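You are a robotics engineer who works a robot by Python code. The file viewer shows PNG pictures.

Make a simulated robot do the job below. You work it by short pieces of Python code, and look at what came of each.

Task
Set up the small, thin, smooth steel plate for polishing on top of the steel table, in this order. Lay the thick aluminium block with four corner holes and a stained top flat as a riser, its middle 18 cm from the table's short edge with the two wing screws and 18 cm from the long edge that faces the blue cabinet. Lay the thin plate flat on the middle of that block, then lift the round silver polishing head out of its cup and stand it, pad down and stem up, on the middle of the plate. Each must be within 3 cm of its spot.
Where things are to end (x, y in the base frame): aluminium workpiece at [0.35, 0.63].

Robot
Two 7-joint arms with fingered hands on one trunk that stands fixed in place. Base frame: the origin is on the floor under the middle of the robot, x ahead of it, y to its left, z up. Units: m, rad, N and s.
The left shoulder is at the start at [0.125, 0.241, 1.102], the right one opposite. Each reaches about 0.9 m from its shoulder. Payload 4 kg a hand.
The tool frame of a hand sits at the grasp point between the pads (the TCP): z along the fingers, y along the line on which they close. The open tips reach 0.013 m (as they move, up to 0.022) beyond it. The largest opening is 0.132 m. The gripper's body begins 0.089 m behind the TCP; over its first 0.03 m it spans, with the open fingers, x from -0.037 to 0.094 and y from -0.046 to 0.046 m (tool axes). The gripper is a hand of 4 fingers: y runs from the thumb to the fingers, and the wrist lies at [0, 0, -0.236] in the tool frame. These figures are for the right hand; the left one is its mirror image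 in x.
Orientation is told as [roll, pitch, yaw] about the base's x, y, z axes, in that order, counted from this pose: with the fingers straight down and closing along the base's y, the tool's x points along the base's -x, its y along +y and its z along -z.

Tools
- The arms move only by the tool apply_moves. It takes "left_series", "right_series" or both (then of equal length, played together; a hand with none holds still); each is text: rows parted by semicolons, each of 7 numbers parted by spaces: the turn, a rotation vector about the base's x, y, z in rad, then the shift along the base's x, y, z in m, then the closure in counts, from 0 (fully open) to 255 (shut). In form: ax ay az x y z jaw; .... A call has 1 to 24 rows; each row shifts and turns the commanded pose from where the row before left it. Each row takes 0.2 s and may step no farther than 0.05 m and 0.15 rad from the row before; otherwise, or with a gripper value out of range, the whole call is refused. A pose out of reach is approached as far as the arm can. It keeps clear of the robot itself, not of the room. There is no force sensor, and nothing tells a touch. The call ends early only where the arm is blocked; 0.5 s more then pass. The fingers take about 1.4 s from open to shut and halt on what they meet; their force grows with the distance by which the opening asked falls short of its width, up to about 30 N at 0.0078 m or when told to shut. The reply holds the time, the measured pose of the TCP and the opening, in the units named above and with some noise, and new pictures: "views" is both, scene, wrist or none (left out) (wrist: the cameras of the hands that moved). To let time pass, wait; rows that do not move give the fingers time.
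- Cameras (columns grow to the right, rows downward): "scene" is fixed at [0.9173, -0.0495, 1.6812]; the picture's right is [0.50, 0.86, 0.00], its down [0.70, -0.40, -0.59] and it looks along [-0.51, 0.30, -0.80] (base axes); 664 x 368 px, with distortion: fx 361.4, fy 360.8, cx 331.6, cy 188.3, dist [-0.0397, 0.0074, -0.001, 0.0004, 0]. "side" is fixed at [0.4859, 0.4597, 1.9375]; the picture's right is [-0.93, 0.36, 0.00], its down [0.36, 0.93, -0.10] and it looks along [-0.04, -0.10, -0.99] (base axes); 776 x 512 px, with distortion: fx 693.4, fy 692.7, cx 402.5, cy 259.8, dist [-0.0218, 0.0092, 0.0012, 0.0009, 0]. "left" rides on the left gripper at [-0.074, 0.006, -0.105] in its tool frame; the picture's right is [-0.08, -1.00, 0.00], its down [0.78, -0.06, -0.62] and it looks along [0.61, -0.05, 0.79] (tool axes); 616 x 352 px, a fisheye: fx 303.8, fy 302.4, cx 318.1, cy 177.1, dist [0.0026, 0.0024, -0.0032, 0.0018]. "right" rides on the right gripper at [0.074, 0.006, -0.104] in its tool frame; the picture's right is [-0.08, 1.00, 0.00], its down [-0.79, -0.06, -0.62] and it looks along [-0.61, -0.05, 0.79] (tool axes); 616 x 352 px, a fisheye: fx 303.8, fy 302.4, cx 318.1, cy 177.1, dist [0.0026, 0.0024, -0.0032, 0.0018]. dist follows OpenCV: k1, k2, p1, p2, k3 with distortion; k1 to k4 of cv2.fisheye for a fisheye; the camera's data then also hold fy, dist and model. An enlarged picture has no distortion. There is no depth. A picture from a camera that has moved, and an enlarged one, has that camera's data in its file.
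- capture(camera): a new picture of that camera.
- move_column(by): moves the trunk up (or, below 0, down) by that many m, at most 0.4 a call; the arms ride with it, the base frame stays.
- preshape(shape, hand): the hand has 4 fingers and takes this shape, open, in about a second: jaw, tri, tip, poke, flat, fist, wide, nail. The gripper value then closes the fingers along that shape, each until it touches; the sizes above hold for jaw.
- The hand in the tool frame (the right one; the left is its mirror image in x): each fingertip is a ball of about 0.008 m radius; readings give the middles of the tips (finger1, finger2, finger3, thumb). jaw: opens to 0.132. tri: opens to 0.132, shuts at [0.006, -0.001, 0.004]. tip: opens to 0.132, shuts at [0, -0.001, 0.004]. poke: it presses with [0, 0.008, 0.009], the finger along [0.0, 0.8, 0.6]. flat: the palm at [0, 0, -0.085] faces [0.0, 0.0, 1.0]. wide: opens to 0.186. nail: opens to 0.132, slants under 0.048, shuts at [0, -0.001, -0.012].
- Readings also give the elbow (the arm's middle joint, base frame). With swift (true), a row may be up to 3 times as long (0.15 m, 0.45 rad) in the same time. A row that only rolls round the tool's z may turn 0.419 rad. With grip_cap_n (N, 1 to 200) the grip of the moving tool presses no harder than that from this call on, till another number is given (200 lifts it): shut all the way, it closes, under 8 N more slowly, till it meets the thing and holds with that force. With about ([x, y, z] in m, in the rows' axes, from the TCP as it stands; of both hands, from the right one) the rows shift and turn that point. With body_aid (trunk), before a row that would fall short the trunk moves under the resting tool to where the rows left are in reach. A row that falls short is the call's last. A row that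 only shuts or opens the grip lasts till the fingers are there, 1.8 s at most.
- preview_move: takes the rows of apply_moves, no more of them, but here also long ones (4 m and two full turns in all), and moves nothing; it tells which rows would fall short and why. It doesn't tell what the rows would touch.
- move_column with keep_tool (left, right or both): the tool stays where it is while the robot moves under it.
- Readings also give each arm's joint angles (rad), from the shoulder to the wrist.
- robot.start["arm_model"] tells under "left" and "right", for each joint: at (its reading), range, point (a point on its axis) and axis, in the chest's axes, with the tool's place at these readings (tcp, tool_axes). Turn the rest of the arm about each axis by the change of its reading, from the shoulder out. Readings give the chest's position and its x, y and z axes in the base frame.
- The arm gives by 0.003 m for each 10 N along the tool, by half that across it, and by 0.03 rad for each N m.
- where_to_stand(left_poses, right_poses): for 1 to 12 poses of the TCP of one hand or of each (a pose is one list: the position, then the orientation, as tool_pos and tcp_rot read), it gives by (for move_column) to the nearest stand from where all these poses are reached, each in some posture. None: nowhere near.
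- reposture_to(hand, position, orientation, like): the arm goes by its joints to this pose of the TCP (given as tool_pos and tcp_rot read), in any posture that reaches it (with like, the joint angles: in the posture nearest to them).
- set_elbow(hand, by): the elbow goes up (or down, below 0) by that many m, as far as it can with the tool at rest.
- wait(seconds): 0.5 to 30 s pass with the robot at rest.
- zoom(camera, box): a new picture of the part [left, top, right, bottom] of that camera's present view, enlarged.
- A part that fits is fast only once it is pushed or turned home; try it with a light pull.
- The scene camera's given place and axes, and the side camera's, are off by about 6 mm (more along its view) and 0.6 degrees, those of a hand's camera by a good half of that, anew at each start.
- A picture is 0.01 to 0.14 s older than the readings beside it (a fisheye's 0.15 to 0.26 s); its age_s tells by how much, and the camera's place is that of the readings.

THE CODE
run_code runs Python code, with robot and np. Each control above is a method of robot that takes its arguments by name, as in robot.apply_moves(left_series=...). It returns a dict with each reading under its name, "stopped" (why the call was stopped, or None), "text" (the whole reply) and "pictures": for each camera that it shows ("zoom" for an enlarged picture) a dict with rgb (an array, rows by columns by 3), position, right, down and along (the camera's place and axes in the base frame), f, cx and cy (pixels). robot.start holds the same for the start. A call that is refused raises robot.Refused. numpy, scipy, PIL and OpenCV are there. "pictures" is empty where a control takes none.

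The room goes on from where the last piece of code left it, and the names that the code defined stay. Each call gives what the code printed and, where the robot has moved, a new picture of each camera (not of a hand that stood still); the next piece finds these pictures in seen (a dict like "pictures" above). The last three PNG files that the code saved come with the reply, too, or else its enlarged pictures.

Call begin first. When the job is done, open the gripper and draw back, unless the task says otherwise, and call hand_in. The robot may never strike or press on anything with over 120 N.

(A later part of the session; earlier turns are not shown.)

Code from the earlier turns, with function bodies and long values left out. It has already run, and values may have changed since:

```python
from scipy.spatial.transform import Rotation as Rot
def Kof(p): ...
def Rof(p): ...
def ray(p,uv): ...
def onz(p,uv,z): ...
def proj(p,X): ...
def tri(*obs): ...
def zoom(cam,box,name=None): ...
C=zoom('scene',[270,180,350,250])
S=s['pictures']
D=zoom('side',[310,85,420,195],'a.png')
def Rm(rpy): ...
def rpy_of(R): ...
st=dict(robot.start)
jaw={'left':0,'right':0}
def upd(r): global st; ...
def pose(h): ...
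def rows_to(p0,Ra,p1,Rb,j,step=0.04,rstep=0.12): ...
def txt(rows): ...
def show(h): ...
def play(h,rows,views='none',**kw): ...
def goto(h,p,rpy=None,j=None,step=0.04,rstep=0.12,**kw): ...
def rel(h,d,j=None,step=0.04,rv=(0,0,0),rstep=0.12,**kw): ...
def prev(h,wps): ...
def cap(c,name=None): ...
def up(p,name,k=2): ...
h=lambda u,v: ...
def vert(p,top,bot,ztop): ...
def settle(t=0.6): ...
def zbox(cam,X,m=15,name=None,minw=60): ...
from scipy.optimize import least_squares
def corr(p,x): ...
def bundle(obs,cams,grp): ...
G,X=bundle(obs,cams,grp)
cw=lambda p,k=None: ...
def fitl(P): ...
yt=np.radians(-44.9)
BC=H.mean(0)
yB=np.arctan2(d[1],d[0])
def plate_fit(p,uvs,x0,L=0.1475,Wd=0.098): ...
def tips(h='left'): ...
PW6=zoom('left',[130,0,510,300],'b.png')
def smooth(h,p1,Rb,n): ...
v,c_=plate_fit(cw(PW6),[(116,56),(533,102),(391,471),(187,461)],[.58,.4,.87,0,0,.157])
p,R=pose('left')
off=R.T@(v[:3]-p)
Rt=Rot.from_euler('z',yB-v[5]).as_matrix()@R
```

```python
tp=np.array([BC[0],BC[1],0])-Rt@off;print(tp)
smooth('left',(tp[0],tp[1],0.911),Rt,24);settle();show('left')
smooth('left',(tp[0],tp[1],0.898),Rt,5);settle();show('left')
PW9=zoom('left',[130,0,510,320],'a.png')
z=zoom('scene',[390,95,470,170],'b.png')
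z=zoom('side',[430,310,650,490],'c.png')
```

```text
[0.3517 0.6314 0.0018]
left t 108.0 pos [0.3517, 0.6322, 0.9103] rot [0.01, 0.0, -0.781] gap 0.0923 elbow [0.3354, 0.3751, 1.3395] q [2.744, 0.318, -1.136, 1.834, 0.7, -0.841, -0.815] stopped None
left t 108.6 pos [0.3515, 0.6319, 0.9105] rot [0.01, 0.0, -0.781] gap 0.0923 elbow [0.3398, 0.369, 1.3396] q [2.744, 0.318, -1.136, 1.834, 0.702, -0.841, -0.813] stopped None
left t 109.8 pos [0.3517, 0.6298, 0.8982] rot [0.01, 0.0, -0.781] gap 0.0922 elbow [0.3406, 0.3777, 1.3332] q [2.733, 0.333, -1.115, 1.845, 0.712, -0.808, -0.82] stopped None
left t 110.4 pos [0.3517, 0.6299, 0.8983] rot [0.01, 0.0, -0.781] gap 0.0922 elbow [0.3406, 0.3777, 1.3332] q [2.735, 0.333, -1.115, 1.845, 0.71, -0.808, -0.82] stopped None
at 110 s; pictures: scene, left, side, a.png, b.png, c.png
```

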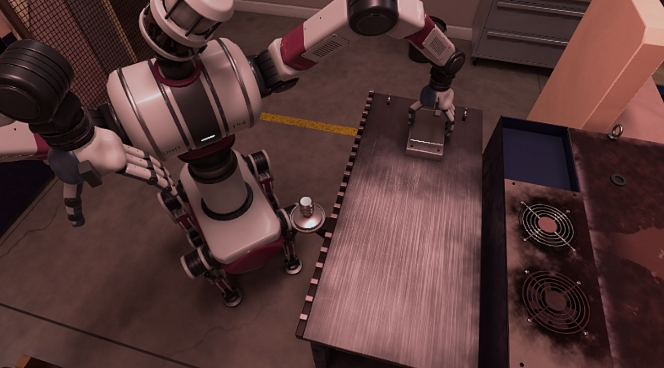

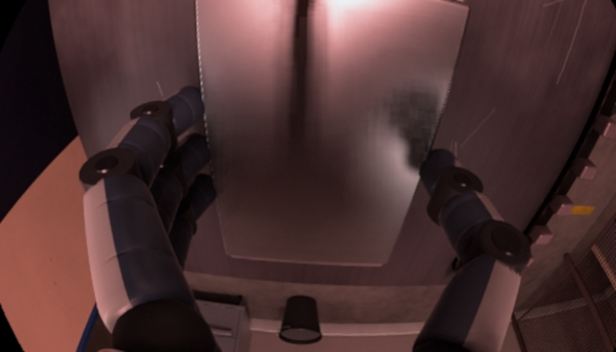

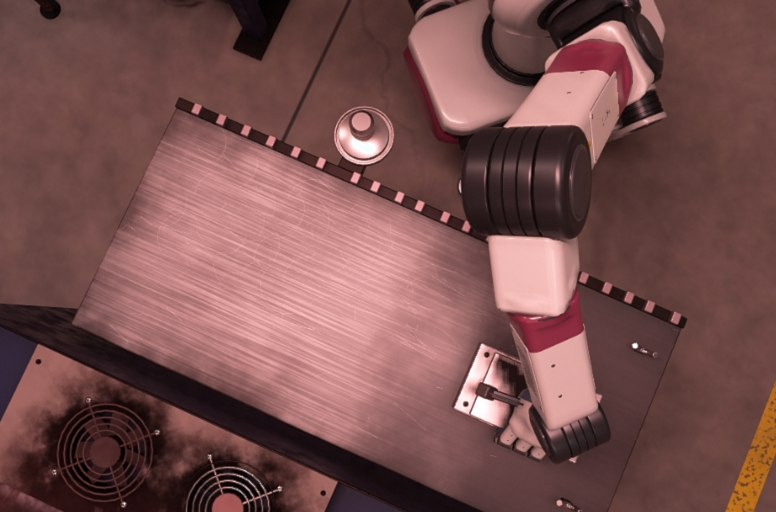

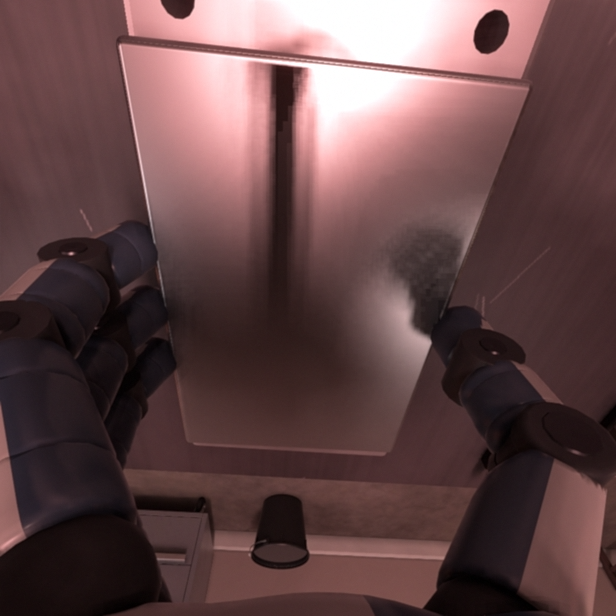

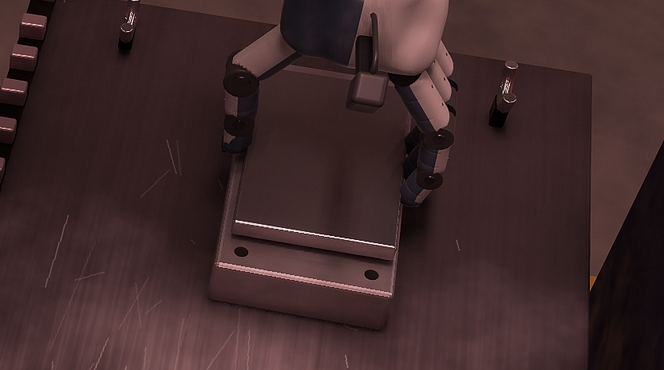

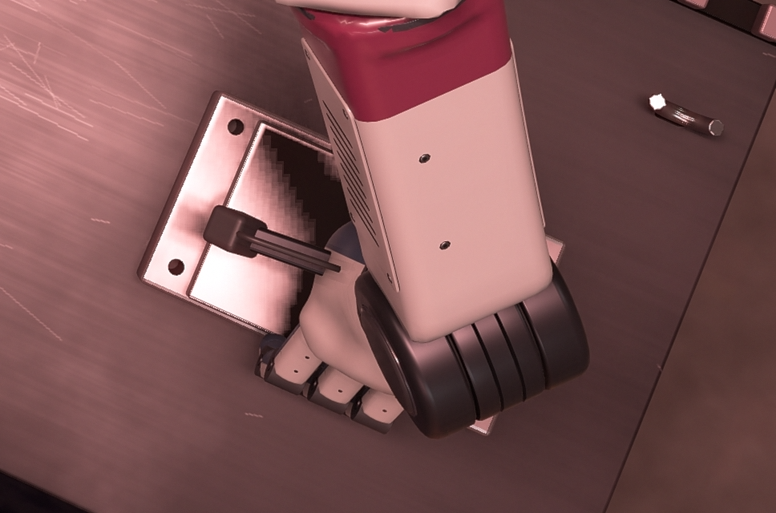

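```python
rel('left',(0,0,-0.004),step=0.002)
for i in range(3): rel('left',(0,0,-0.002))
settle();show('left');print(st['left_fingertips'])
z=zoom('scene',[390,95,470,170],'b.png')
```

```text
left t 111.1 pos [0.352, 0.6304, 0.895] rot [0.009, 0.0, -0.772] gap 0.0922 elbow [0.3391, 0.3791, 1.3332] q [2.728, 0.34, -1.108, 1.845, 0.716, -0.801, -0.815] stopped None
left t 111.4 pos [0.3523, 0.6307, 0.8947] rot [0.008, 0.0, -0.772] gap 0.0922 elbow [0.3394, 0.3801, 1.3332] q [2.724, 0.342, -1.108, 1.84, 0.714, -0.805, -0.813] stopped None
left t 111.9 pos [0.3518, 0.6303, 0.894] rot [0.002, 0.002, -0.771] gap 0.0922 elbow [0.3378, 0.3813, 1.3336] q [2.723, 0.344, -1.107, 1.838, 0.714, -0.805, -0.812] stopped None
left t 112.3 pos [0.3517, 0.6302, 0.8938] rot [0.007, 0.001, -0.771] gap 0.0924 elbow [0.3378, 0.3813, 1.3336] q [2.723, 0.344, -1.107, 1.838, 0.714, -0.801, -0.812] stopped None
left t 112.9 pos [0.3517, 0.6301, 0.8937] rot [0.007, 0.001, -0.771] gap 0.0924 elbow [0.3378, 0.3813, 1.3336] q [2.723, 0.344, -1.107, 1.838, 0.714, -0.803, -0.812] stopped None
[[-0.0225, 0.055, 0.0059], [0.0009, 0.0556, 0.0069], [0.0224, 0.0561, 0.0051], [-0.0002, -0.0546, 0.004]]
at 113 s; pictures: scene, left, side, b.png
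```

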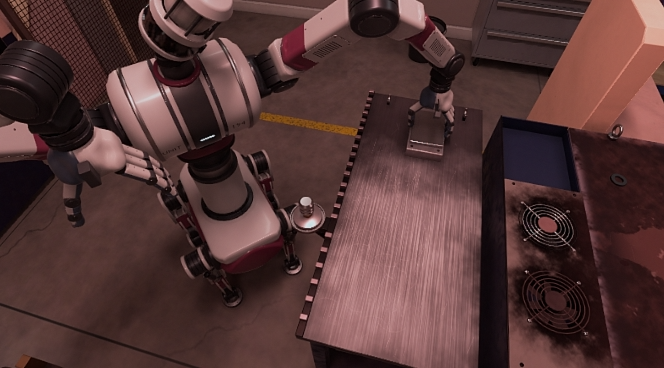

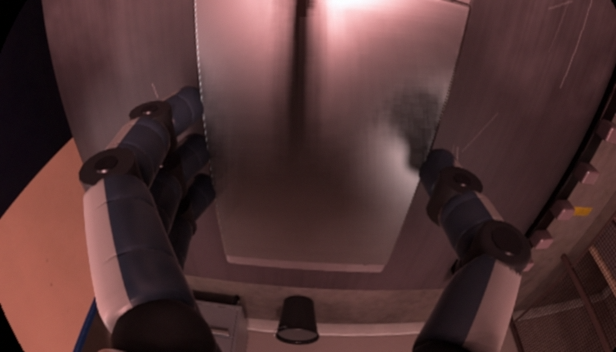

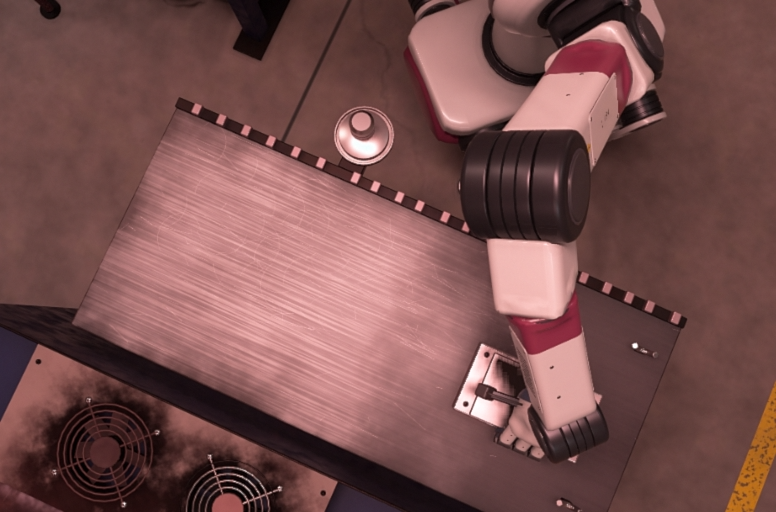

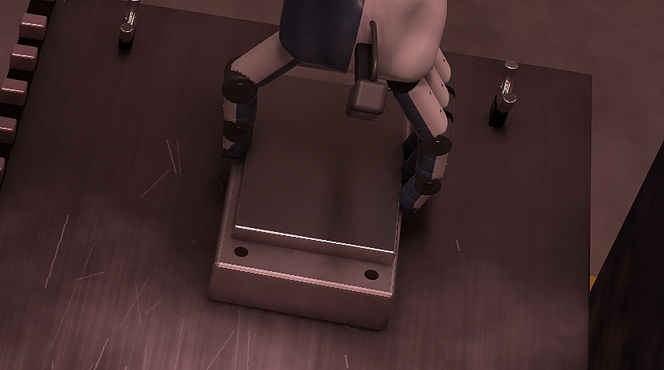

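```python
rel('left',(0,0,0.003))
rel('left',(0,0,0),j=10);settle();show('left')
rel('left',(0,0,0.11),step=0.02)
goto('left',(0.42,0.56,1.02),(0,0,yt));settle()
PW10=zoom('left',[170,60,450,300],'a.png')
cD=corr(D,G['side']);cC=corr(C,G['scene'])
print('stem dia',np.linalg.norm(onz(cD,(313,175),0.925)-onz(cD,(433,175),0.925)))
print('disc',tri((cD,(383,229)),(cC,(320,191))),'cup',tri((cD,(384,236)),(cC,(320,198))))
print('disc dia',np.linalg.norm(onz(cD,(267,229),0.86)-onz(cD,(499,229),0.86)))
for y in (0,-0.78,-1.2):
    print(y);prev('left',[((0.50,0.40,1.04),(0,0,y)),((0.434,0.152,1.04),(0,0,y)),((0.434,0.152,0.91),(0,0,y)),((0.434,0.152,1.0),(0,0,y)),((0.48,0.35,1.0),(0,0,y)),((0.352,0.63,1.0),(0,0,y)),((0.352,0.63,0.95),(0,0,y))])
```

```text
left t 113.6 pos [0.3499, 0.6296, 0.8945] rot [0.004, 0.0, -0.773] gap 0.0925 elbow [0.3371, 0.3826, 1.3331] q [2.728, 0.344, -1.108, 1.841, 0.712, -0.803, -0.813] stopped None
left t 115.6 pos [0.3512, 0.6307, 0.8923] rot [0.011, 0.002, -0.772] gap 0.1275 elbow [0.3397, 0.3841, 1.3325] q [2.726, 0.351, -1.103, 1.84, 0.716, -0.792, -0.815] stopped None
left t 116.2 pos [0.351, 0.6305, 0.8922] rot [0.011, 0.002, -0.772] gap 0.1275 elbow [0.3397, 0.3841, 1.3325] q [2.726, 0.351, -1.103, 1.841, 0.716, -0.792, -0.817] stopped None
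left t 117.9 pos [0.3527, 0.6311, 1.0019] rot [0.011, 0.002, -0.772] gap 0.1275 elbow [0.3429, 0.3313, 1.355] q [2.747, 0.183, -1.319, 1.759, 0.712, -1.117, -0.82] stopped None
left t 119.0 pos [0.4189, 0.5591, 1.0185] rot [0.003, -0.003, -0.789] gap 0.1275 elbow [0.3633, 0.2602, 1.3505] q [2.716, -0.026, -1.23, 1.799, 0.754, -1.194, -0.674] stopped None
stem dia 0.03851937921076856
disc (array([0.4344, 0.1517, 0.8615]), [0.0006, 0.0006]) cup (array([0.4343, 0.1518, 0.8543]), [0.0002, 0.0002])
disc dia 0.07914385457600184
0
left hand would fall short: row 1, 2, 3, 4, 5 (row 1: the arm would meet the robot's body; short by 0.037 m and 0.175 rad; another posture of the arm reaches the last pose; with body_aid the robot looks for a place from which the rows are in reach)
left fingertips at the last pose, as now bent (base frame): [[0.375, 0.701, 0.944], [0.352, 0.701, 0.944], [0.329, 0.701, 0.944], [0.353, 0.557, 0.947]]
-0.78
left hand would fall short: row 2, 3, 4, 5 (row 2: the arm would meet the robot's body; short by 0.257 m and 0.0 rad; another posture of the arm reaches the last pose; with body_aid the robot looks for a place from which the rows are in reach)
left fingertips at the last pose, as now bent (base frame): [[0.419, 0.664, 0.944], [0.402, 0.68, 0.944], [0.386, 0.697, 0.944], [0.301, 0.578, 0.947]]
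-1.2
left hand would fall short: row 2, 3, 4, 5 (row 2: the arm would meet the robot's body; short by 0.244 m and 0.0 rad; another posture of the arm reaches the last pose; with body_aid the robot looks for a place from which the rows are in reach)
left fingertips at the last pose, as now bent (base frame): [[0.427, 0.634, 0.944], [0.418, 0.656, 0.944], [0.41, 0.677, 0.944], [0.284, 0.603, 0.947]]
at 120 s; pictures: scene, left, side, a.png
```

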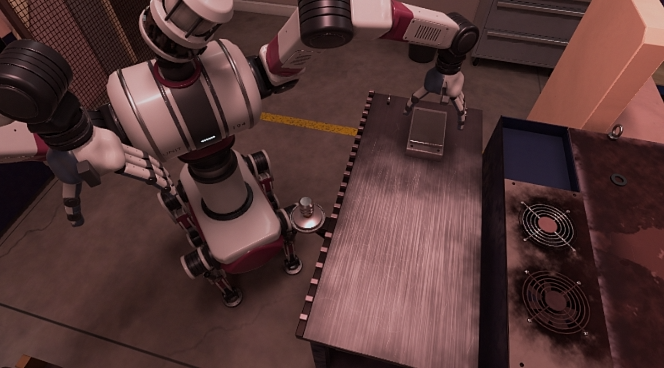

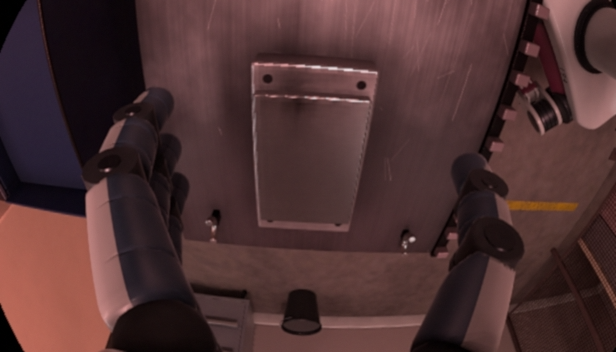

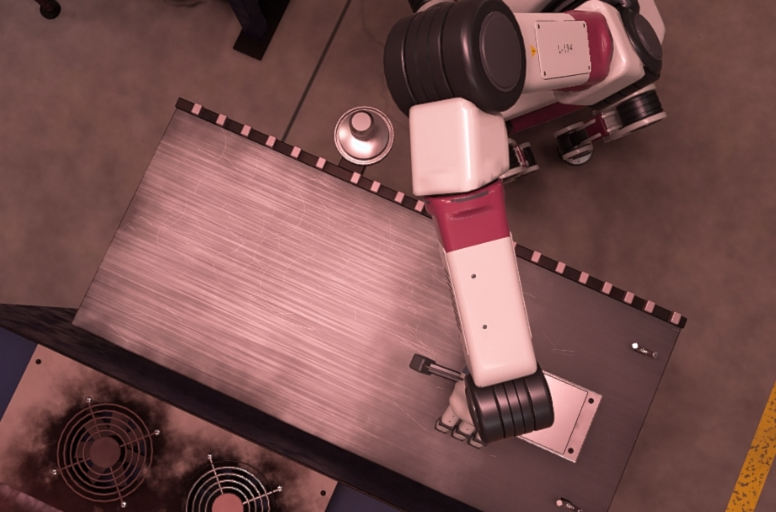

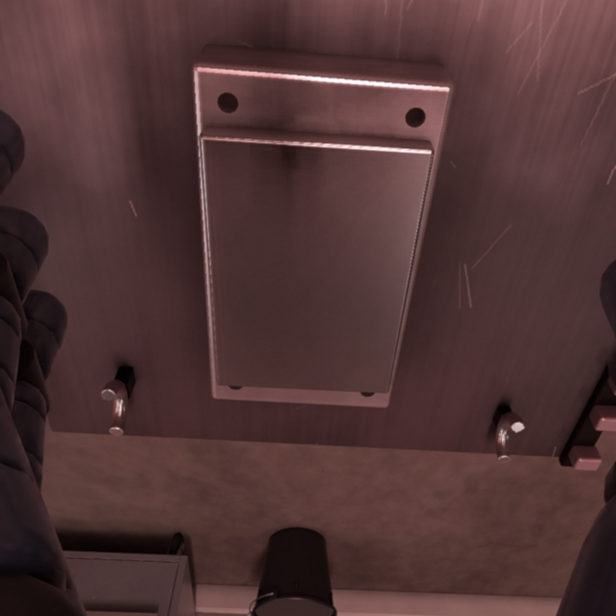

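```python
v,c_=plate_fit(cw(PW10),[(201,138),(433,152),(390,392),(218,386)],[.35,.63,.89,0,0,-.78]);print('plate',v,c_);PL=v.copy()
AM=robot.start['arm_model']
def fk(h,q,full=False):
    m=AM[h];R=np.eye(3);t=np.zeros(3);pts=[]
    for a,pt,q0,qi in zip(m['axis'],m['point'],m['at'],q):
        pt=np.array(pt);pts.append(R@pt+t);Ri=Rot.from_rotvec(np.array(a)/np.linalg.norm(a)*(qi-q0)).as_matrix()
        t=R@(pt-Ri@pt)+t;R=R@Ri
    Cc=np.array(st['chest axes']).T;c0=np.array(st['chest position'])
    p=Cc@(R@m['tcp']+t)+c0;Rt_=Cc@R@np.array(m['tool_axes']).T
    return (p,Rt_,np.array(pts)@Cc.T+c0) if full else (p,Rt_)
p,R,pts=fk('left',st['left_joint angles'],True);print(p,rpy_of(R),pts,st['left_tool_pos'])
def ik(h,p,rpy,q0,fix=None):
    Rg=Rm(rpy);lo,hi=np.array(AM[h]['range']).T
    def f(q):
        a,b=fk(h,q);r=list((a-p)*3)+list(Rot.from_matrix(b@Rg.T).as_rotvec())+list(1e-3*(q-q0))
        if fix: r.append(q[fix[0]]-fix[1])
        return r
    o=least_squares(f,np.clip(q0,lo+.02,hi-.02),bounds=(lo+.01,hi-.01));return o.x,np.linalg.norm(o.fun[:6])
rng=np.random.default_rng(0);lo,hi=np.array(AM['left']['range']).T
for P_,y in (((0.434,0.152,0.91),-0.78),((0.434,0.152,1.0),-0.78),((0.352,0.63,0.96),-0.78)):
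    print(P_,y);sol=[]
    for i in range(40):
        q,e=ik('left',np.array(P_),(0,0,y),rng.uniform(lo,hi))
        if e<2e-3: sol.append(np.r_[q,fk('left',q,True)[2][3]])
    for s_ in sorted(sol,key=lambda a:a[0]):print(np.round(s_,2))
```

```text
plate [ 0.3502  0.6282  0.8909  0.0138 -0.0025 -0.7699] 1.0176761478208582
[0.4187 0.5589 1.0197] [ 0.0022 -0.0074 -0.7889] [[0.1257 0.1701 1.1014]
 [0.1257 0.2411 1.1014]
 [0.194  0.2386 1.1785]
 [0.3613 0.2615 1.3519]
 [0.3937 0.3609 1.3353]
 [0.4171 0.5597 1.256 ]
 [0.4175 0.5595 1.201 ]] [0.4186, 0.5592, 1.0188]
(0.434, 0.152, 0.91) -0.78
[-1.04  2.34 -1.66  2.31 -1.4  -1.52  2.29  0.38  0.47  1.16]
[-0.67  2.43 -2.07  2.31 -1.28 -1.23  2.22  0.36  0.45  1.25]
[-0.45  2.56 -2.32  2.31 -1.16 -1.01  2.13  0.34  0.41  1.31]
[ 1.5   0.69  2.14  2.31  1.57  2.   -0.81  0.39  0.44  1.02]
[ 1.5   0.69  2.14  2.31  1.57  2.   -0.81  0.39  0.44  1.02]
[ 1.53  0.7   2.1   2.31 -1.56 -1.97  2.33  0.39  0.44  1.02]
[ 1.77  0.78  1.84  2.31  1.65  1.77 -0.82  0.39  0.46  1.08]
[ 1.84  0.79  1.76  2.31  1.67  1.71 -0.83  0.39  0.46  1.1 ]
[ 1.89  0.79  1.71  2.31 -1.46 -1.67  2.31  0.39  0.46  1.11]
[ 1.94  0.8   1.65  2.31 -1.45 -1.63  2.31  0.39  0.47  1.12]
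[ 2.15  0.79  1.43  2.31 -1.39 -1.48  2.28  0.38  0.46  1.17]
[ 2.21  0.79  1.36  2.31 -1.37 -1.44  2.27  0.38  0.46  1.18]
[ 2.32  0.76  1.24  2.31  1.8   1.35 -0.89  0.37  0.46  1.21]
[ 2.46  0.72  1.08  2.31  1.86  1.23 -0.92  0.36  0.45  1.24]
[ 2.56  0.67  0.98  2.31  1.9   1.15 -0.95  0.36  0.44  1.27]
[ 2.63  0.63  0.89  2.31  1.94  1.08 -0.98  0.35  0.42  1.29]
[ 2.81  0.48  0.68  2.31 -1.05 -0.87  2.04  0.33  0.38  1.34]
[ 2.86  0.41  0.61  2.31 -0.98 -0.79  1.98  0.32  0.36  1.36]
[ 2.96  0.27  0.49  2.31 -0.78 -0.65  1.8   0.31  0.32  1.39]
[ 2.96  0.27  0.49  2.31  2.36  0.65 -1.34  0.31  0.32  1.39]
[ 2.96  0.27  0.49  2.31 -0.78 -0.65  1.8   0.31  0.32  1.39]
(0.434, 0.152, 1.0) -0.78
[-1.03  2.37 -1.38  2.22  1.93  1.75 -0.85  0.38  0.46  1.17]
[-0.64  2.38 -1.81  2.22 -1.09 -1.48  2.17  0.35  0.46  1.25]
[-0.26  2.52 -2.25  2.22 -0.9  -1.18  1.97  0.3   0.42  1.34]
[-0.22  2.56 -2.3   2.22 -0.86 -1.14  1.94  0.29  0.41  1.35]
[ 1.8   0.68  2.12  2.22 -1.29 -2.    2.38  0.41  0.44  1.1 ]
[ 1.8   0.68  2.11  2.22 -1.29 -1.99  2.38  0.41  0.44  1.1 ]
[ 1.97  0.74  1.92  2.22  1.89  1.85 -0.81  0.39  0.45  1.14]
[ 2.17  0.78  1.7   2.22  1.95  1.71 -0.87  0.38  0.46  1.18]
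[ 2.19  0.78  1.68  2.22  1.95  1.69 -0.87  0.38  0.46  1.19]
[ 2.32  0.78  1.53  2.22  1.99  1.6  -0.91  0.36  0.46  1.22]
[ 2.45  0.77  1.38  2.22  2.03  1.51 -0.96  0.35  0.46  1.24]
[ 2.46  0.77  1.37  2.22  2.04  1.5  -0.96  0.35  0.46  1.25]
[ 2.51  0.76  1.32  2.22  2.06  1.47 -0.98  0.35  0.46  1.26]
[ 2.51  0.76  1.31  2.22  2.06  1.46 -0.98  0.34  0.46  1.26]
[ 2.54  0.76  1.28  2.22  2.07  1.44 -0.99  0.34  0.46  1.26]
[ 2.64  0.73  1.17  2.22 -1.03 -1.37  2.11  0.33  0.45  1.28]
[ 2.8   0.67  0.99  2.22  2.19  1.25 -1.11  0.31  0.43  1.32]
[ 2.88  0.62  0.89  2.22  2.25  1.18 -1.17  0.3   0.42  1.34]
[ 2.96  0.56  0.8   2.22 -0.83 -1.11  1.91  0.29  0.41  1.36]
[ 2.96  0.56  0.8   2.22 -0.83 -1.11  1.91  0.29  0.41  1.36]
[ 2.96  0.56  0.8   2.22 -0.83 -1.11  1.91  0.29  0.41  1.36]
(0.352, 0.63, 0.96) -0.78
[-1.14  1.27 -1.38  1.79 -1.54 -1.88  0.72  0.05  0.58  1.1 ]
[-1.14  1.27 -1.38  1.79 -1.54 -1.88  0.72  0.05  0.58  1.1 ]
[-1.14  1.27 -1.38  1.79 -1.54 -1.88  0.72  0.05  0.58  1.1 ]
[-1.1   1.28 -1.41  1.79 -1.55 -1.9   0.72  0.06  0.58  1.09]
[-0.78  1.28 -1.64  1.79 -1.62 -2.    0.72  0.07  0.58  1.07]
[-0.78  1.28 -1.64  1.79 -1.62 -2.    0.72  0.07  0.58  1.07]
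[-0.78  1.28 -1.64  1.79 -1.62 -2.    0.72  0.07  0.58  1.07]
[ 0.51  2.38  2.34  1.79 -0.79 -1.06  0.38  0.1   0.49  1.33]
[ 0.69  2.26  2.36  1.79  2.16  1.2  -2.64  0.07  0.52  1.3 ]
[ 0.95  2.11  2.33  1.79  1.97  1.4  -2.53  0.05  0.55  1.24]
[ 1.22  2.    2.23  1.79  1.83  1.57 -2.47  0.04  0.56  1.19]
[ 1.49  1.93  2.09  1.79 -1.41 -1.7   0.7   0.04  0.57  1.15]
[ 1.68  1.9   1.98  1.79 -1.46 -1.77  0.71  0.05  0.58  1.13]
[ 1.73  0.26 -1.94  1.79  1.62 -2.   -1.22  0.45  0.36  1.07]
[ 1.73  0.26 -1.94  1.79 -1.52  2.    1.92  0.45  0.36  1.07]
[ 1.73  0.26 -1.94  1.79 -1.52  2.    1.92  0.45  0.36  1.07]
[ 1.73  0.26 -1.94  1.79 -1.52  2.    1.92  0.45  0.36  1.07]
[ 2.07  1.86  1.71  1.79 -1.56 -1.91  0.72  0.06  0.58  1.09]
[ 2.15  1.86  1.65  1.79 -1.57 -1.93  0.72  0.06  0.58  1.08]
[ 2.21  1.86  1.61  1.79  1.56  1.95 -2.42  0.06  0.58  1.08]
[ 2.32  0.16 -1.53  1.79  1.16 -1.38 -1.11  0.43  0.32  1.25]
[ 2.45  0.17 -1.44  1.79  1.04 -1.26 -1.05  0.41  0.33  1.28]
[ 2.76  0.24 -1.23  1.79  0.69 -1.   -0.81  0.34  0.35  1.35]
at 120 s; pictures: none, as the robot has not moved
```

```python
qn=np.array(st['left_joint angles'])
for P_,y,q3 in (((0.55,0.33,1.04),-0.6,0.7),((0.52,0.25,1.04),-0.78,0.8),((0.434,0.152,1.03),-0.78,1.1)):
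    q,e=ik('left',np.array(P_),(0,0,y),np.array([2.8,0.5,0.8,2.0,-0.9,-1.1,1.5]),fix=(2,q3));print(P_,q,e,fk('left',q,True)[2][3])
    for t in np.linspace(0,1,6):
        p,R,pts=fk('left',qn+(q-qn)*t,True);print('  ',p,rpy_of(R),pts[3])
for q3 in (0.3,0.6,0.9,1.2,1.5):
    q,e=ik('left',np.array((0.352,0.63,0.96)),(0,0,-0.78),np.array([2.6,1.5,1.2,1.8,-1.3,-1.5,0.7]),fix=(2,q3));print(q,e,fk('left',q,True)[2][3])
# cabinet height
print(tri((corr(S['side'],G['side']),(105,452)),(corr(S['scene'],G['scene']),(556,302))))
```

```text
(0.55, 0.33, 1.04) [ 2.8785  0.8539  0.7     1.7615 -0.9894 -1.4678  1.5671] 5.974075513264364e-07 [0.2736 0.4869 1.2923]
   [0.4187 0.5589 1.0197] [ 0.0022 -0.0074 -0.7889] [0.3613 0.2615 1.3519]
   [0.4007 0.472  0.9406] [-0.4291  0.0263 -0.7139] [0.3557 0.3153 1.3469]
   [0.3964 0.403  0.9157] [-0.6569  0.147  -0.7956] [0.3439 0.364  1.338 ]
   [0.4205 0.3606 0.9213] [-0.6267  0.2393 -0.8981] [0.3263 0.4083 1.3262]
   [0.4775 0.3363 0.9565] [-0.3518  0.2325 -0.8409] [0.3028 0.4491 1.3114]
   [0.55 0.33 1.04] [ 0.  -0.  -0.6] [0.2736 0.4869 1.2923]
(0.52, 0.25, 1.04) [ 2.8679  0.765   0.8     1.9098 -0.9362 -1.4055  1.6067] 4.632907322252988e-07 [0.286  0.463  1.3107]
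   [0.4187 0.5589 1.0197] [ 0.0022 -0.0074 -0.7889] [0.3613 0.2615 1.3519]
   [0.4002 0.459  0.9358] [-0.4402  0.0274 -0.716 ] [0.3574 0.3089 1.3472]
   [0.3902 0.3759 0.9114] [-0.6816  0.152  -0.819 ] [0.3481 0.3515 1.3403]
   [0.4054 0.3202 0.9195] [-0.6614  0.242  -0.9619] [0.3333 0.3904 1.3323]
   [0.4534 0.2803 0.9557] [-0.3825  0.2337 -0.9577] [0.3126 0.4272 1.323 ]
   [0.52 0.25 1.04] [ 0.   -0.   -0.78] [0.286  0.463  1.3107]
(0.434, 0.152, 1.03) [ 2.7728  0.7001  1.1     2.1768 -0.9242 -1.3666  2.0341] 8.92387830109003e-07 [0.31   0.4414 1.3126]
   [0.4187 0.5589 1.0197] [ 0.0022 -0.0074 -0.7889] [0.3613 0.2615 1.3519]
   [0.3919 0.4281 0.9203] [-0.5064  0.0643 -0.675 ] [0.3637 0.3033 1.3426]
   [0.3617 0.3193 0.8998] [-0.7854  0.2579 -0.8147] [0.3604 0.3397 1.3336]
   [0.3535 0.2505 0.9154] [-0.7536  0.3803 -1.006 ] [0.3507 0.3733 1.3264]
   [0.3817 0.2007 0.9512] [-0.4041  0.3471 -0.9833] [0.3341 0.4066 1.3202]
   [0.434 0.152 1.03 ] [-0.    0.   -0.78] [0.31   0.4414 1.3126]
[ 2.9571  1.3219  0.3596  1.1561 -1.2821 -1.7514  0.4767] 0.37638282659955685 [0.1951 0.571  1.1722]
[ 2.9571  1.6337  0.7345  1.5274 -1.6335 -1.9605  0.7046] 0.25465147113649633 [0.1451 0.5849 1.0899]
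[ 2.919   1.8014  0.9414  1.6762 -1.739  -1.9971  0.7033] 0.16620930251751495 [0.1141 0.5808 1.0453]
[ 2.6516  1.8589  1.2263  1.7698 -1.7013 -1.9971  0.7107] 0.08468883211060677 [0.0832 0.5783 1.0449]
[ 2.367   1.8611  1.5001  1.7935 -1.6213 -1.9971  0.7176] 0.00023411451282373677 [0.066  0.5786 1.0666]
(array([0.9358, 0.4697, 0.9529]), [0.0012, 0.0012])
at 120 s; pictures: none, as the robot has not moved
```

```python
r=upd(robot.move_column(by=0.15));print(r['text'])
for y in (0,-0.78):
    print(y);prev('left',[((0.50,0.40,1.04),(0,0,y)),((0.434,0.152,1.02),(0,0,y)),((0.434,0.152,0.91),(0,0,y)),((0.434,0.152,1.0),(0,0,y)),((0.48,0.35,1.0),(0,0,y)),((0.352,0.63,1.0),(0,0,y)),((0.352,0.63,0.95),(0,0,y))])
for P_ in ((0.434,0.152,0.915),(0.434,0.152,1.0),(0.48,0.35,1.0),(0.352,0.63,1.0),(0.352,0.63,0.96)):
  print(P_)
  for q3 in (-0.5,0,0.3,0.6,0.9,1.2):
    q,e=ik('left',np.array(P_),(0,0,-0.78),np.array([2.5,0.8,q3,1.9,-q3,-1.2,0.7]),fix=(2,q3));print('  ',q,round(e,3),fk('left',q,True)[2][3])
```

```text
time: 121.9
left_tool_pos: [0.4195, 0.5599, 1.1682]
left_tcp_rot: [-0.002, -0.007, -0.786]
left_finger_gap: 0.1275
left_shape: jaw
left_fingertips: [[-0.0237, 0.0711, 0.006], [-0.0001, 0.0708, 0.0061], [0.0228, 0.0705, 0.0057], [-0.0001, -0.0731, 0.0027]]
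left_joint angles: [2.628, 0.197, -0.812, 1.59, 0.297, -1.065, -0.162]
left_elbow: [0.2402, 0.3311, 1.5339]
right_tool_pos: [0.4504, -0.1793, 1.3488]
right_tcp_rot: [0.004, -0.002, 0.001]
right_finger_gap: 0.1318
right_shape: jaw
right_fingertips: [[0.0231, 0.0743, 0.0047], [-0.0001, 0.0745, 0.0044], [-0.0227, 0.0743, 0.0049], [-0.0003, -0.076, 0.0042]]
right_joint angles: [2.791, 0.421, 0.763, 1.543, -0.552, -1.593, -0.904]
right_elbow: [0.1901, -0.3611, 1.5482]
trunk travel left (down, up): [-0.269, 0.083]
chest position: [0.0345, 0.0001, 1.2568]
chest axes: [[0.9999, 0.0, -0.0169], [0.0, 1.0, 0.0001], [0.0169, -0.0001, 0.9999]]
0
every row is in reach
left fingertips at the last pose, as now bent (base frame): [[0.374, 0.7, 0.945], [0.351, 0.7, 0.945], [0.328, 0.7, 0.945], [0.351, 0.556, 0.947]]
-0.78
every row is in reach
left fingertips at the last pose, as now bent (base frame): [[0.418, 0.663, 0.945], [0.401, 0.68, 0.945], [0.385, 0.696, 0.945], [0.3, 0.577, 0.947]]
(0.434, 0.152, 0.915)
   [ 2.162  -0.3914 -0.3366  1.9258  1.202  -0.6828 -0.1959] 0.242 [0.3397 0.1196 1.4067]
   [ 2.3077 -0.3914  0.0002  2.0177  0.8421 -0.3439  0.2798] 0.0 [0.3131 0.1103 1.4427]
   [ 2.2429  0.0342  0.3     2.0176 -0.8475 -0.3457  1.768 ] 0.0 [0.3444 0.244  1.4426]
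   [ 2.0792  0.3684  0.6     2.0175 -1.3787 -0.7074  2.1168] 0.0 [0.3541 0.3488 1.3884]
   [ 1.8641  0.5752  0.9     2.0174 -1.5727 -1.008   2.1545] 0.0 [0.3492 0.4079 1.3204]
   [ 1.6254  0.6863  1.2     2.0174 -1.6984 -1.2458  2.1375] 0.0 [0.3382 0.4368 1.2562]
(0.434, 0.152, 1.0)
   [ 2.3986 -0.3914 -0.3319  1.987   0.9939 -0.7984 -0.0444] 0.249 [0.2965 0.1195 1.4693]
   [ 2.5475 -0.3914  0.0069  2.0655  0.6736 -0.5268  0.4249] 0.009 [0.2614 0.1101 1.4988]
   [ 2.4838  0.0286  0.3     2.0683 -0.471  -0.4706  1.437 ] 0.0 [0.2917 0.242  1.5064]
   [ 2.3133  0.3769  0.6     2.0682 -1.1054 -0.7727  1.9397] 0.0 [0.3146 0.3516 1.4537]
   [ 2.0921  0.5884  0.9     2.0681 -1.3472 -1.0637  2.0704] 0.0 [0.3252 0.4119 1.3843]
   [ 1.8482  0.7008  1.2     2.0681 -1.4879 -1.3018  2.11  ] 0.0 [0.3285 0.4409 1.3181]
(0.48, 0.35, 1.0)
   [ 2.3213 -0.1897 -0.5     1.8772  0.8057 -0.7041 -0.106 ] 0.0 [0.3248 0.1908 1.4641]
   [ 2.4712  0.404  -0.      1.8771 -0.5583 -0.6105  0.9989] 0.0 [0.2783 0.3761 1.4811]
   [ 2.4134  0.7281  0.3     1.877  -1.0631 -0.8693  1.3587] 0.0 [0.2536 0.4629 1.4295]
   [ 2.2639  0.9372  0.6     1.877  -1.2921 -1.0993  1.4729] 0.0 [0.2395 0.5076 1.3728]
   [ 2.0624  1.0552  0.9     1.8769 -1.4213 -1.2679  1.5124] 0.0 [0.2321 0.5281 1.3265]
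   [ 1.8354  1.1162  1.2     1.8769 -1.5112 -1.398   1.5264] 0.0 [0.228  0.5371 1.289 ]
(0.352, 0.63, 1.0)
   [ 2.9571  1.0183 -0.5089  1.6379 -0.9297 -0.9214  0.5392] 0.022 [0.1141 0.5411 1.4154]
   [ 2.9571  1.463   0.      1.4876 -1.4397 -1.4478  0.7056] 0.12 [0.0917 0.5825 1.2867]
   [ 2.9571  1.744   0.32    1.552  -1.7415 -1.7289  0.718 ] 0.083 [0.0729 0.581  1.2021]
   [ 2.8259  1.8922  0.6     1.6632 -1.8602 -1.8373  0.6975] 0.0 [0.0482 0.5723 1.1613]
   [ 2.3339  1.7569  0.9     1.6633 -1.6903 -1.6482  0.7373] 0.0 [0.0379 0.583  1.2155]
   [ 1.9577  1.7204  1.2     1.6633 -1.6248 -1.571   0.744 ] 0.0 [0.037  0.5849 1.2379]
(0.352, 0.63, 0.96)
   [ 2.9571  1.1229 -0.5021  1.6427 -1.0603 -0.8928  0.606 ] 0.005 [0.1078 0.5569 1.3839]
   [ 2.9571  1.5634  0.      1.5008 -1.5434 -1.4284  0.7185] 0.102 [0.0848 0.5845 1.253 ]
   [ 2.9571  1.8439  0.3156  1.5617 -1.84   -1.7084  0.6979] 0.065 [0.0661 0.5743 1.169 ]
   [ 2.6351  1.841   0.6     1.6485 -1.7993 -1.6473  0.7152] 0.0 [0.0387 0.5766 1.179 ]
   [ 2.1834  1.7348  0.9     1.6486 -1.6687 -1.497   0.74  ] 0.0 [0.0382 0.5838 1.2226]
   [ 1.8175  1.7034  1.2     1.6486 -1.6122 -1.4306  0.7446] 0.0 [0.0402 0.5852 1.2419]
at 122 s; pictures: scene, right, left, side
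```

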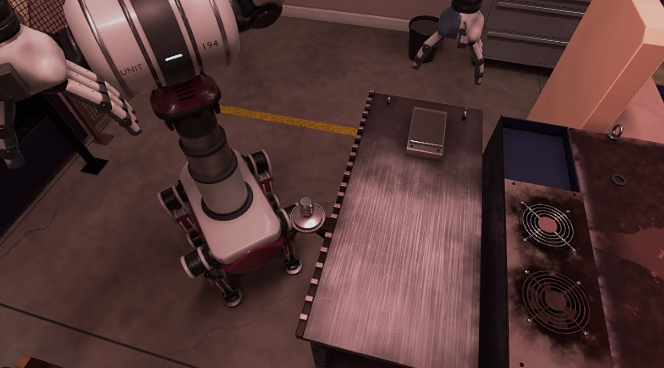

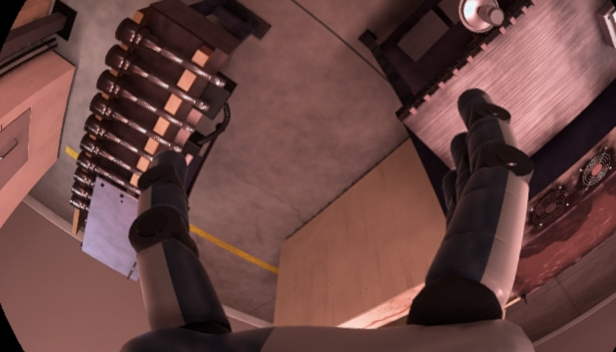

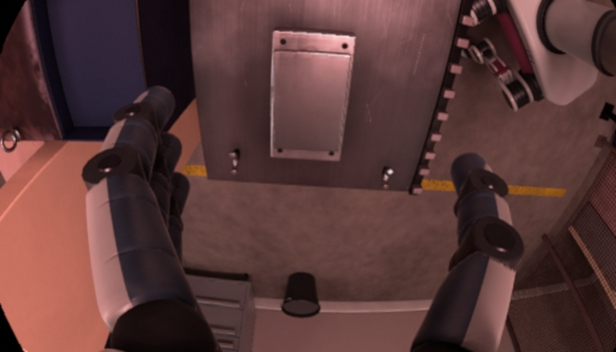

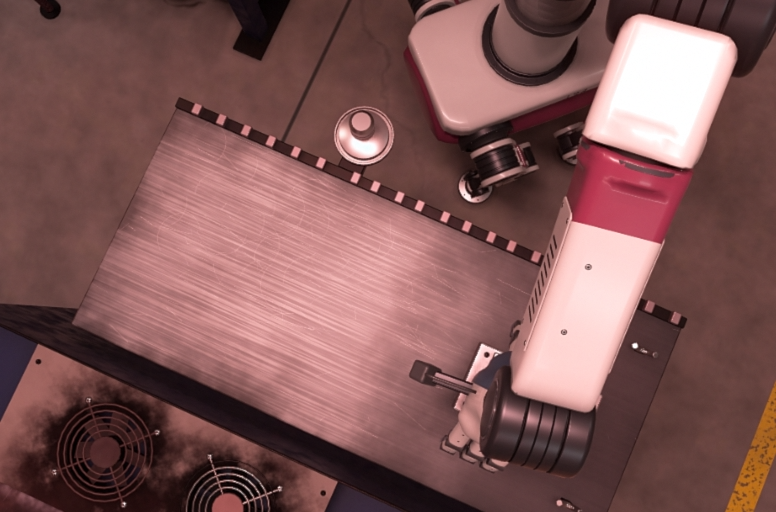

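```python
yh=-0.78
goto('left',(0.50,0.40,1.04),(0,0,yh),step=0.03)
goto('left',(0.49,0.11,1.02),(0,0,yh),step=0.03);settle(0.8);show('left')
HP=np.array([[0.434+a,0.152+b,z] for a in(-.05,.05) for b in(-.05,.05) for z in (0.84,0.93)])
H1=zbox('left',HP,m=5,name='a.png')
goto('left',(0.4343,0.152,0.99),(0,0,yh),step=0.02);settle(0.8);show('left')
H2=zbox('left',HP,m=5,name='b.png')
```

```text
left t 124.0 pos [0.498, 0.4005, 1.0398] rot [0.003, 0.008, -0.778] gap 0.1275 elbow [0.3101, 0.2468, 1.4884] q [2.393, -0.019, -0.485, 1.744, 0.494, -0.763, 0.072] stopped None
left t 126.5 pos [0.4918, 0.1086, 1.0187] rot [0.004, 0.003, -0.779] gap 0.1275 elbow [0.2864, 0.1464, 1.4942] q [2.48, -0.265, 0.166, 1.801, 0.159, -0.628, 0.958] stopped None
left t 127.3 pos [0.4926, 0.1074, 1.0203] rot [0.002, -0.001, -0.781] gap 0.1275 elbow [0.2849, 0.1462, 1.4952] q [2.48, -0.262, 0.166, 1.806, 0.162, -0.625, 0.955] stopped None
left t 128.4 pos [0.4326, 0.153, 0.9899] rot [0.002, -0.004, -0.778] gap 0.1275 elbow [0.2846, 0.1749, 1.5048] q [2.508, -0.187, 0.148, 2.073, 0.148, -0.398, 0.885] stopped None
left t 129.2 pos [0.4328, 0.1528, 0.9901] rot [0.002, -0.003, -0.78] gap 0.1275 elbow [0.2818, 0.1735, 1.505] q [2.508, -0.188, 0.148, 2.072, 0.148, -0.401, 0.887] stopped None
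at 129 s; pictures: scene, left, side, a.png, b.png
```

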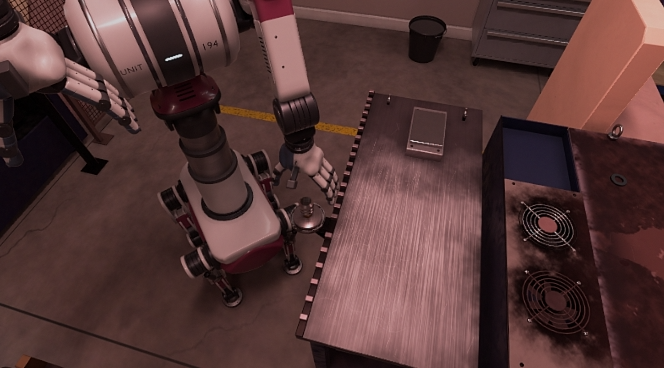

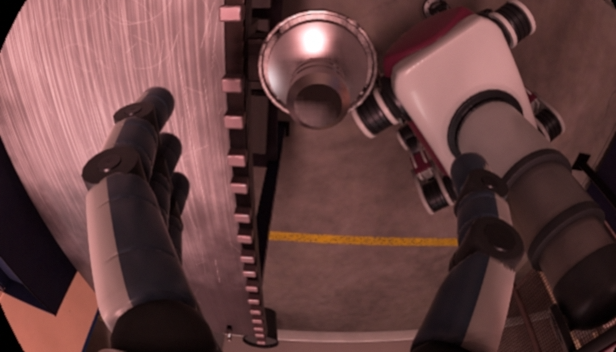

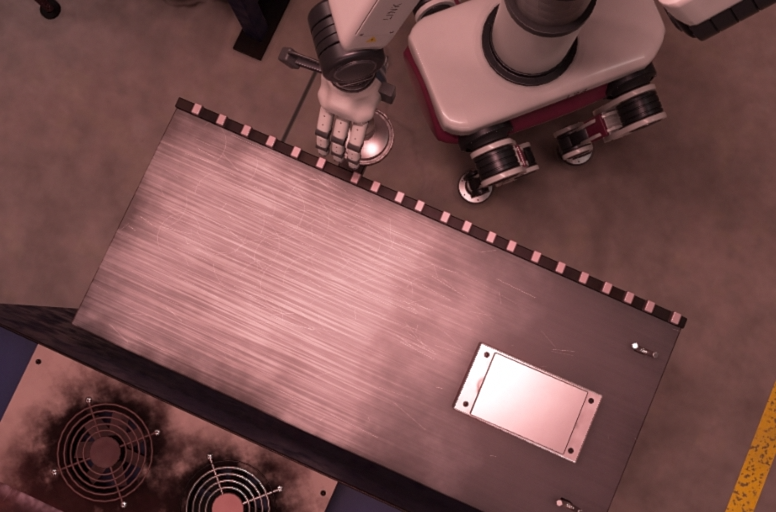

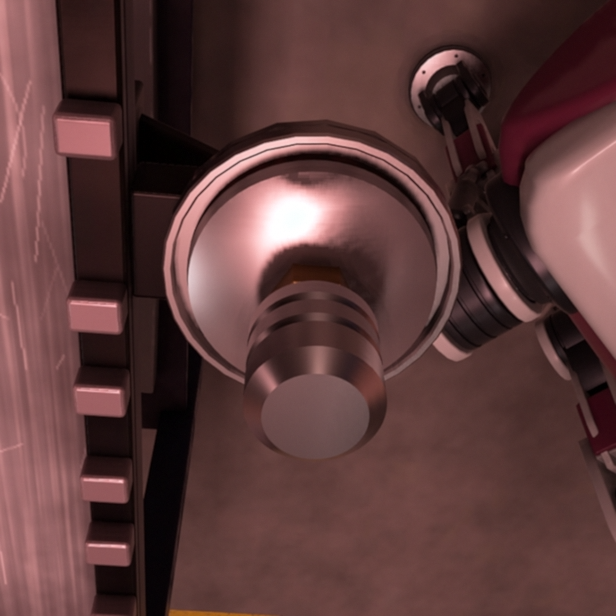

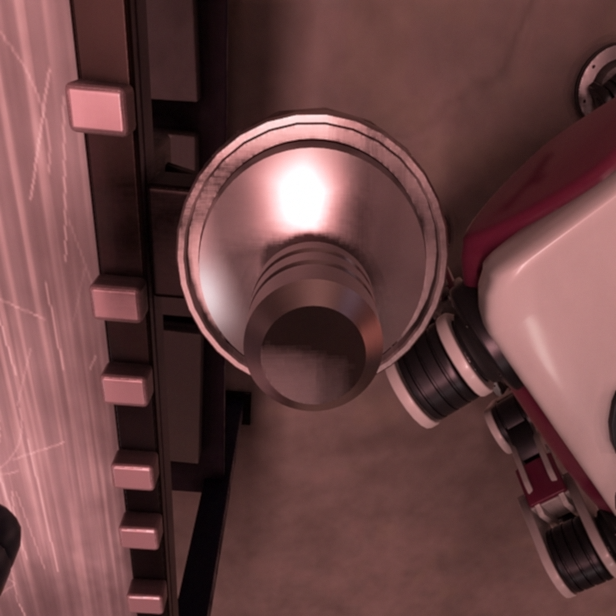

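```python
print(tri((cw(H1),(315,416)),(cw(H2),(312.5,355.5))))
ST,e=tri((cw(H1),(315,416)),(cw(H2),(312.5,355.5)),(cD,(371,170)),(cC,(311,111)));print(ST,e)
SW=onz(cw(H2),(312.5,355.5),ST[2]);print(SW)
rel('left',(0,0,0),j=70)
goto('left',(SW[0],SW[1],0.95),(0,0,yh),step=0.015)
goto('left',(SW[0],SW[1],0.913),(0,0,yh),step=0.01);settle();show('left');print(tips())
z=zoom('scene',[265,160,355,250],'a.png')
```

```text
(array([0.4348, 0.1507, 0.9317]), [0.0005, 0.0005])
[0.434  0.1517 0.9306] [0.0009, 0.0007, 0.0001, 0.0012]
[0.4347 0.1514 0.9306]
left t 130.7 pos [0.4328, 0.1527, 0.9901] rot [0.002, -0.003, -0.78] gap 0.0956 elbow [0.2818, 0.1735, 1.505] q [2.508, -0.188, 0.148, 2.072, 0.148, -0.401, 0.887] stopped None
left t 131.8 pos [0.4363, 0.1529, 0.9506] rot [0.002, -0.002, -0.78] gap 0.0949 elbow [0.3061, 0.1698, 1.4763] q [2.395, -0.202, 0.136, 2.04, 0.155, -0.319, 0.883] stopped None
left t 133.1 pos [0.4348, 0.1495, 0.9135] rot [-0.003, 0.006, -0.779] gap 0.0949 elbow [0.3295, 0.165, 1.4511] q [2.286, -0.216, 0.126, 2.007, 0.161, -0.253, 0.881] stopped None
left t 133.7 pos [0.4347, 0.1496, 0.9134] rot [-0.002, 0.004, -0.78] gap 0.0949 elbow [0.3295, 0.165, 1.4511] q [2.286, -0.216, 0.126, 2.009, 0.161, -0.251, 0.881] stopped None
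[[0.4899 0.1737 0.9083]
 [0.4739 0.188  0.9081]
 [0.4575 0.2055 0.9077]
 [0.3946 0.1096 0.9106]]
at 134 s; pictures: scene, left, side, a.png
```

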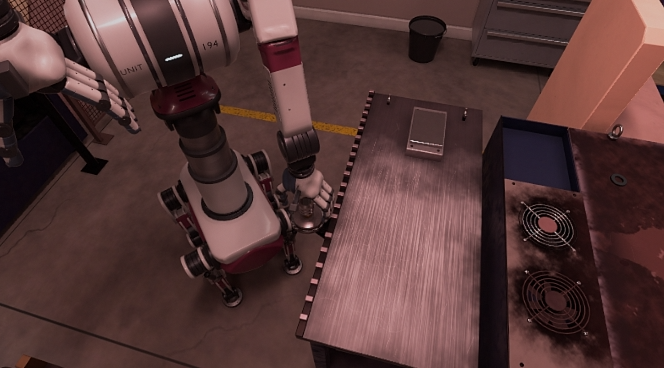

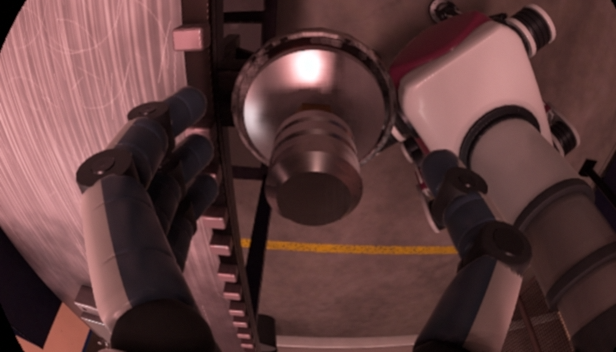

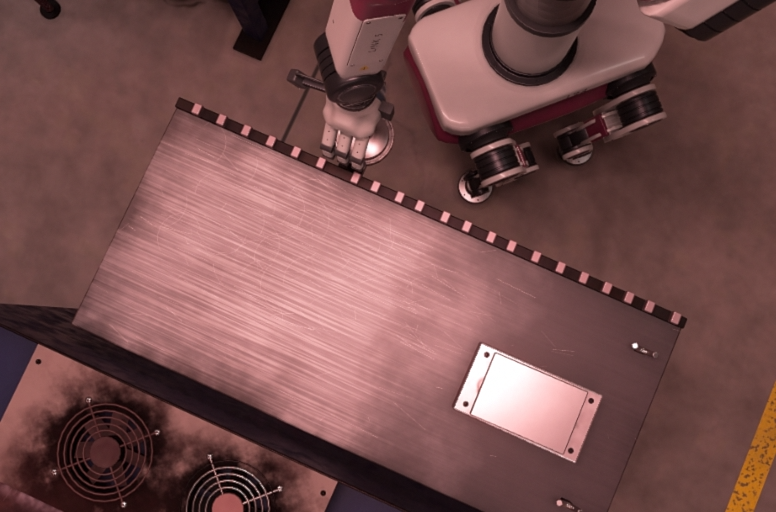

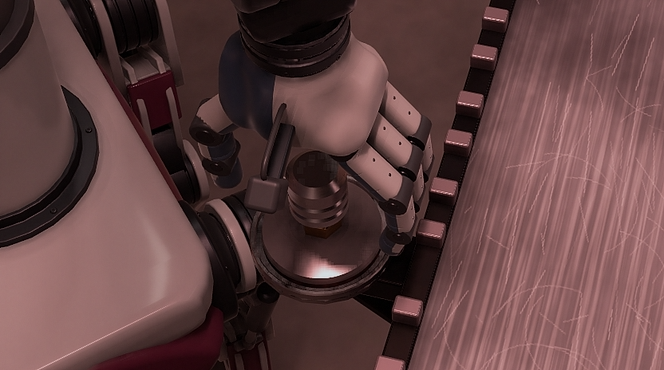

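```python
rel('left',(0,0.0018,0));settle()
rel('left',(0,0,0),j=255)
for i in range(2):
    settle(0.8);print(st['left_tool_pos'],st['left_finger_gap'],st['left_fingertips'])
zg=pose('left')[0][2]
H3=zoom('left',[180,0,460,270],'a.png')
rel('left',(0,0,0.012),step=0.003);settle();show('left');print(st['left_fingertips'])
H4=zoom('left',[180,0,460,270],'b.png')
z=zoom('scene',[265,160,355,250],'c.png')
```

```text
left t 134.2 pos [0.4334, 0.1513, 0.9143] rot [-0.001, 0.004, -0.78] gap 0.0949 elbow [0.3271, 0.1674, 1.4492] q [2.29, -0.213, 0.126, 2.012, 0.159, -0.251, 0.878] stopped None
left t 138.3 pos [0.4333, 0.1515, 0.9143] rot [-0.001, 0.004, -0.78] gap 0.0228 elbow [0.3271, 0.1674, 1.4492] q [2.288, -0.213, 0.124, 2.012, 0.159, -0.251, 0.878] stopped None
[0.4331, 0.1515, 0.9128] 0.0179 [[-0.0227, 0.0038, 0.004], [-0.0001, 0.0258, 0.0051], [0.0235, 0.001, 0.004], [0.0001, -0.0217, 0.0028]]
[0.4333, 0.1517, 0.9129] 0.0175 [[-0.0227, 0.0038, 0.004], [-0.0001, 0.0258, 0.0051], [0.0236, -0.0004, 0.0044], [0.0002, -0.0208, 0.003]]
left t 141.2 pos [0.4333, 0.1523, 0.9244] rot [-0.002, 0.004, -0.78] gap 0.0176 elbow [0.3245, 0.1681, 1.461] q [2.321, -0.209, 0.129, 2.021, 0.161, -0.274, 0.878] stopped None
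left t 141.8 pos [0.4335, 0.1523, 0.9243] rot [-0.002, 0.004, -0.78] gap 0.0176 elbow [0.3245, 0.1681, 1.461] q [2.321, -0.209, 0.127, 2.019, 0.161, -0.274, 0.878] stopped None
[[-0.0229, 0.0028, 0.0028], [0.0006, 0.0272, 0.005], [0.0228, -0.0006, 0.0027], [0.0, -0.0189, 0.0022]]
at 142 s; pictures: scene, left, side, a.png, b.png, c.png
```

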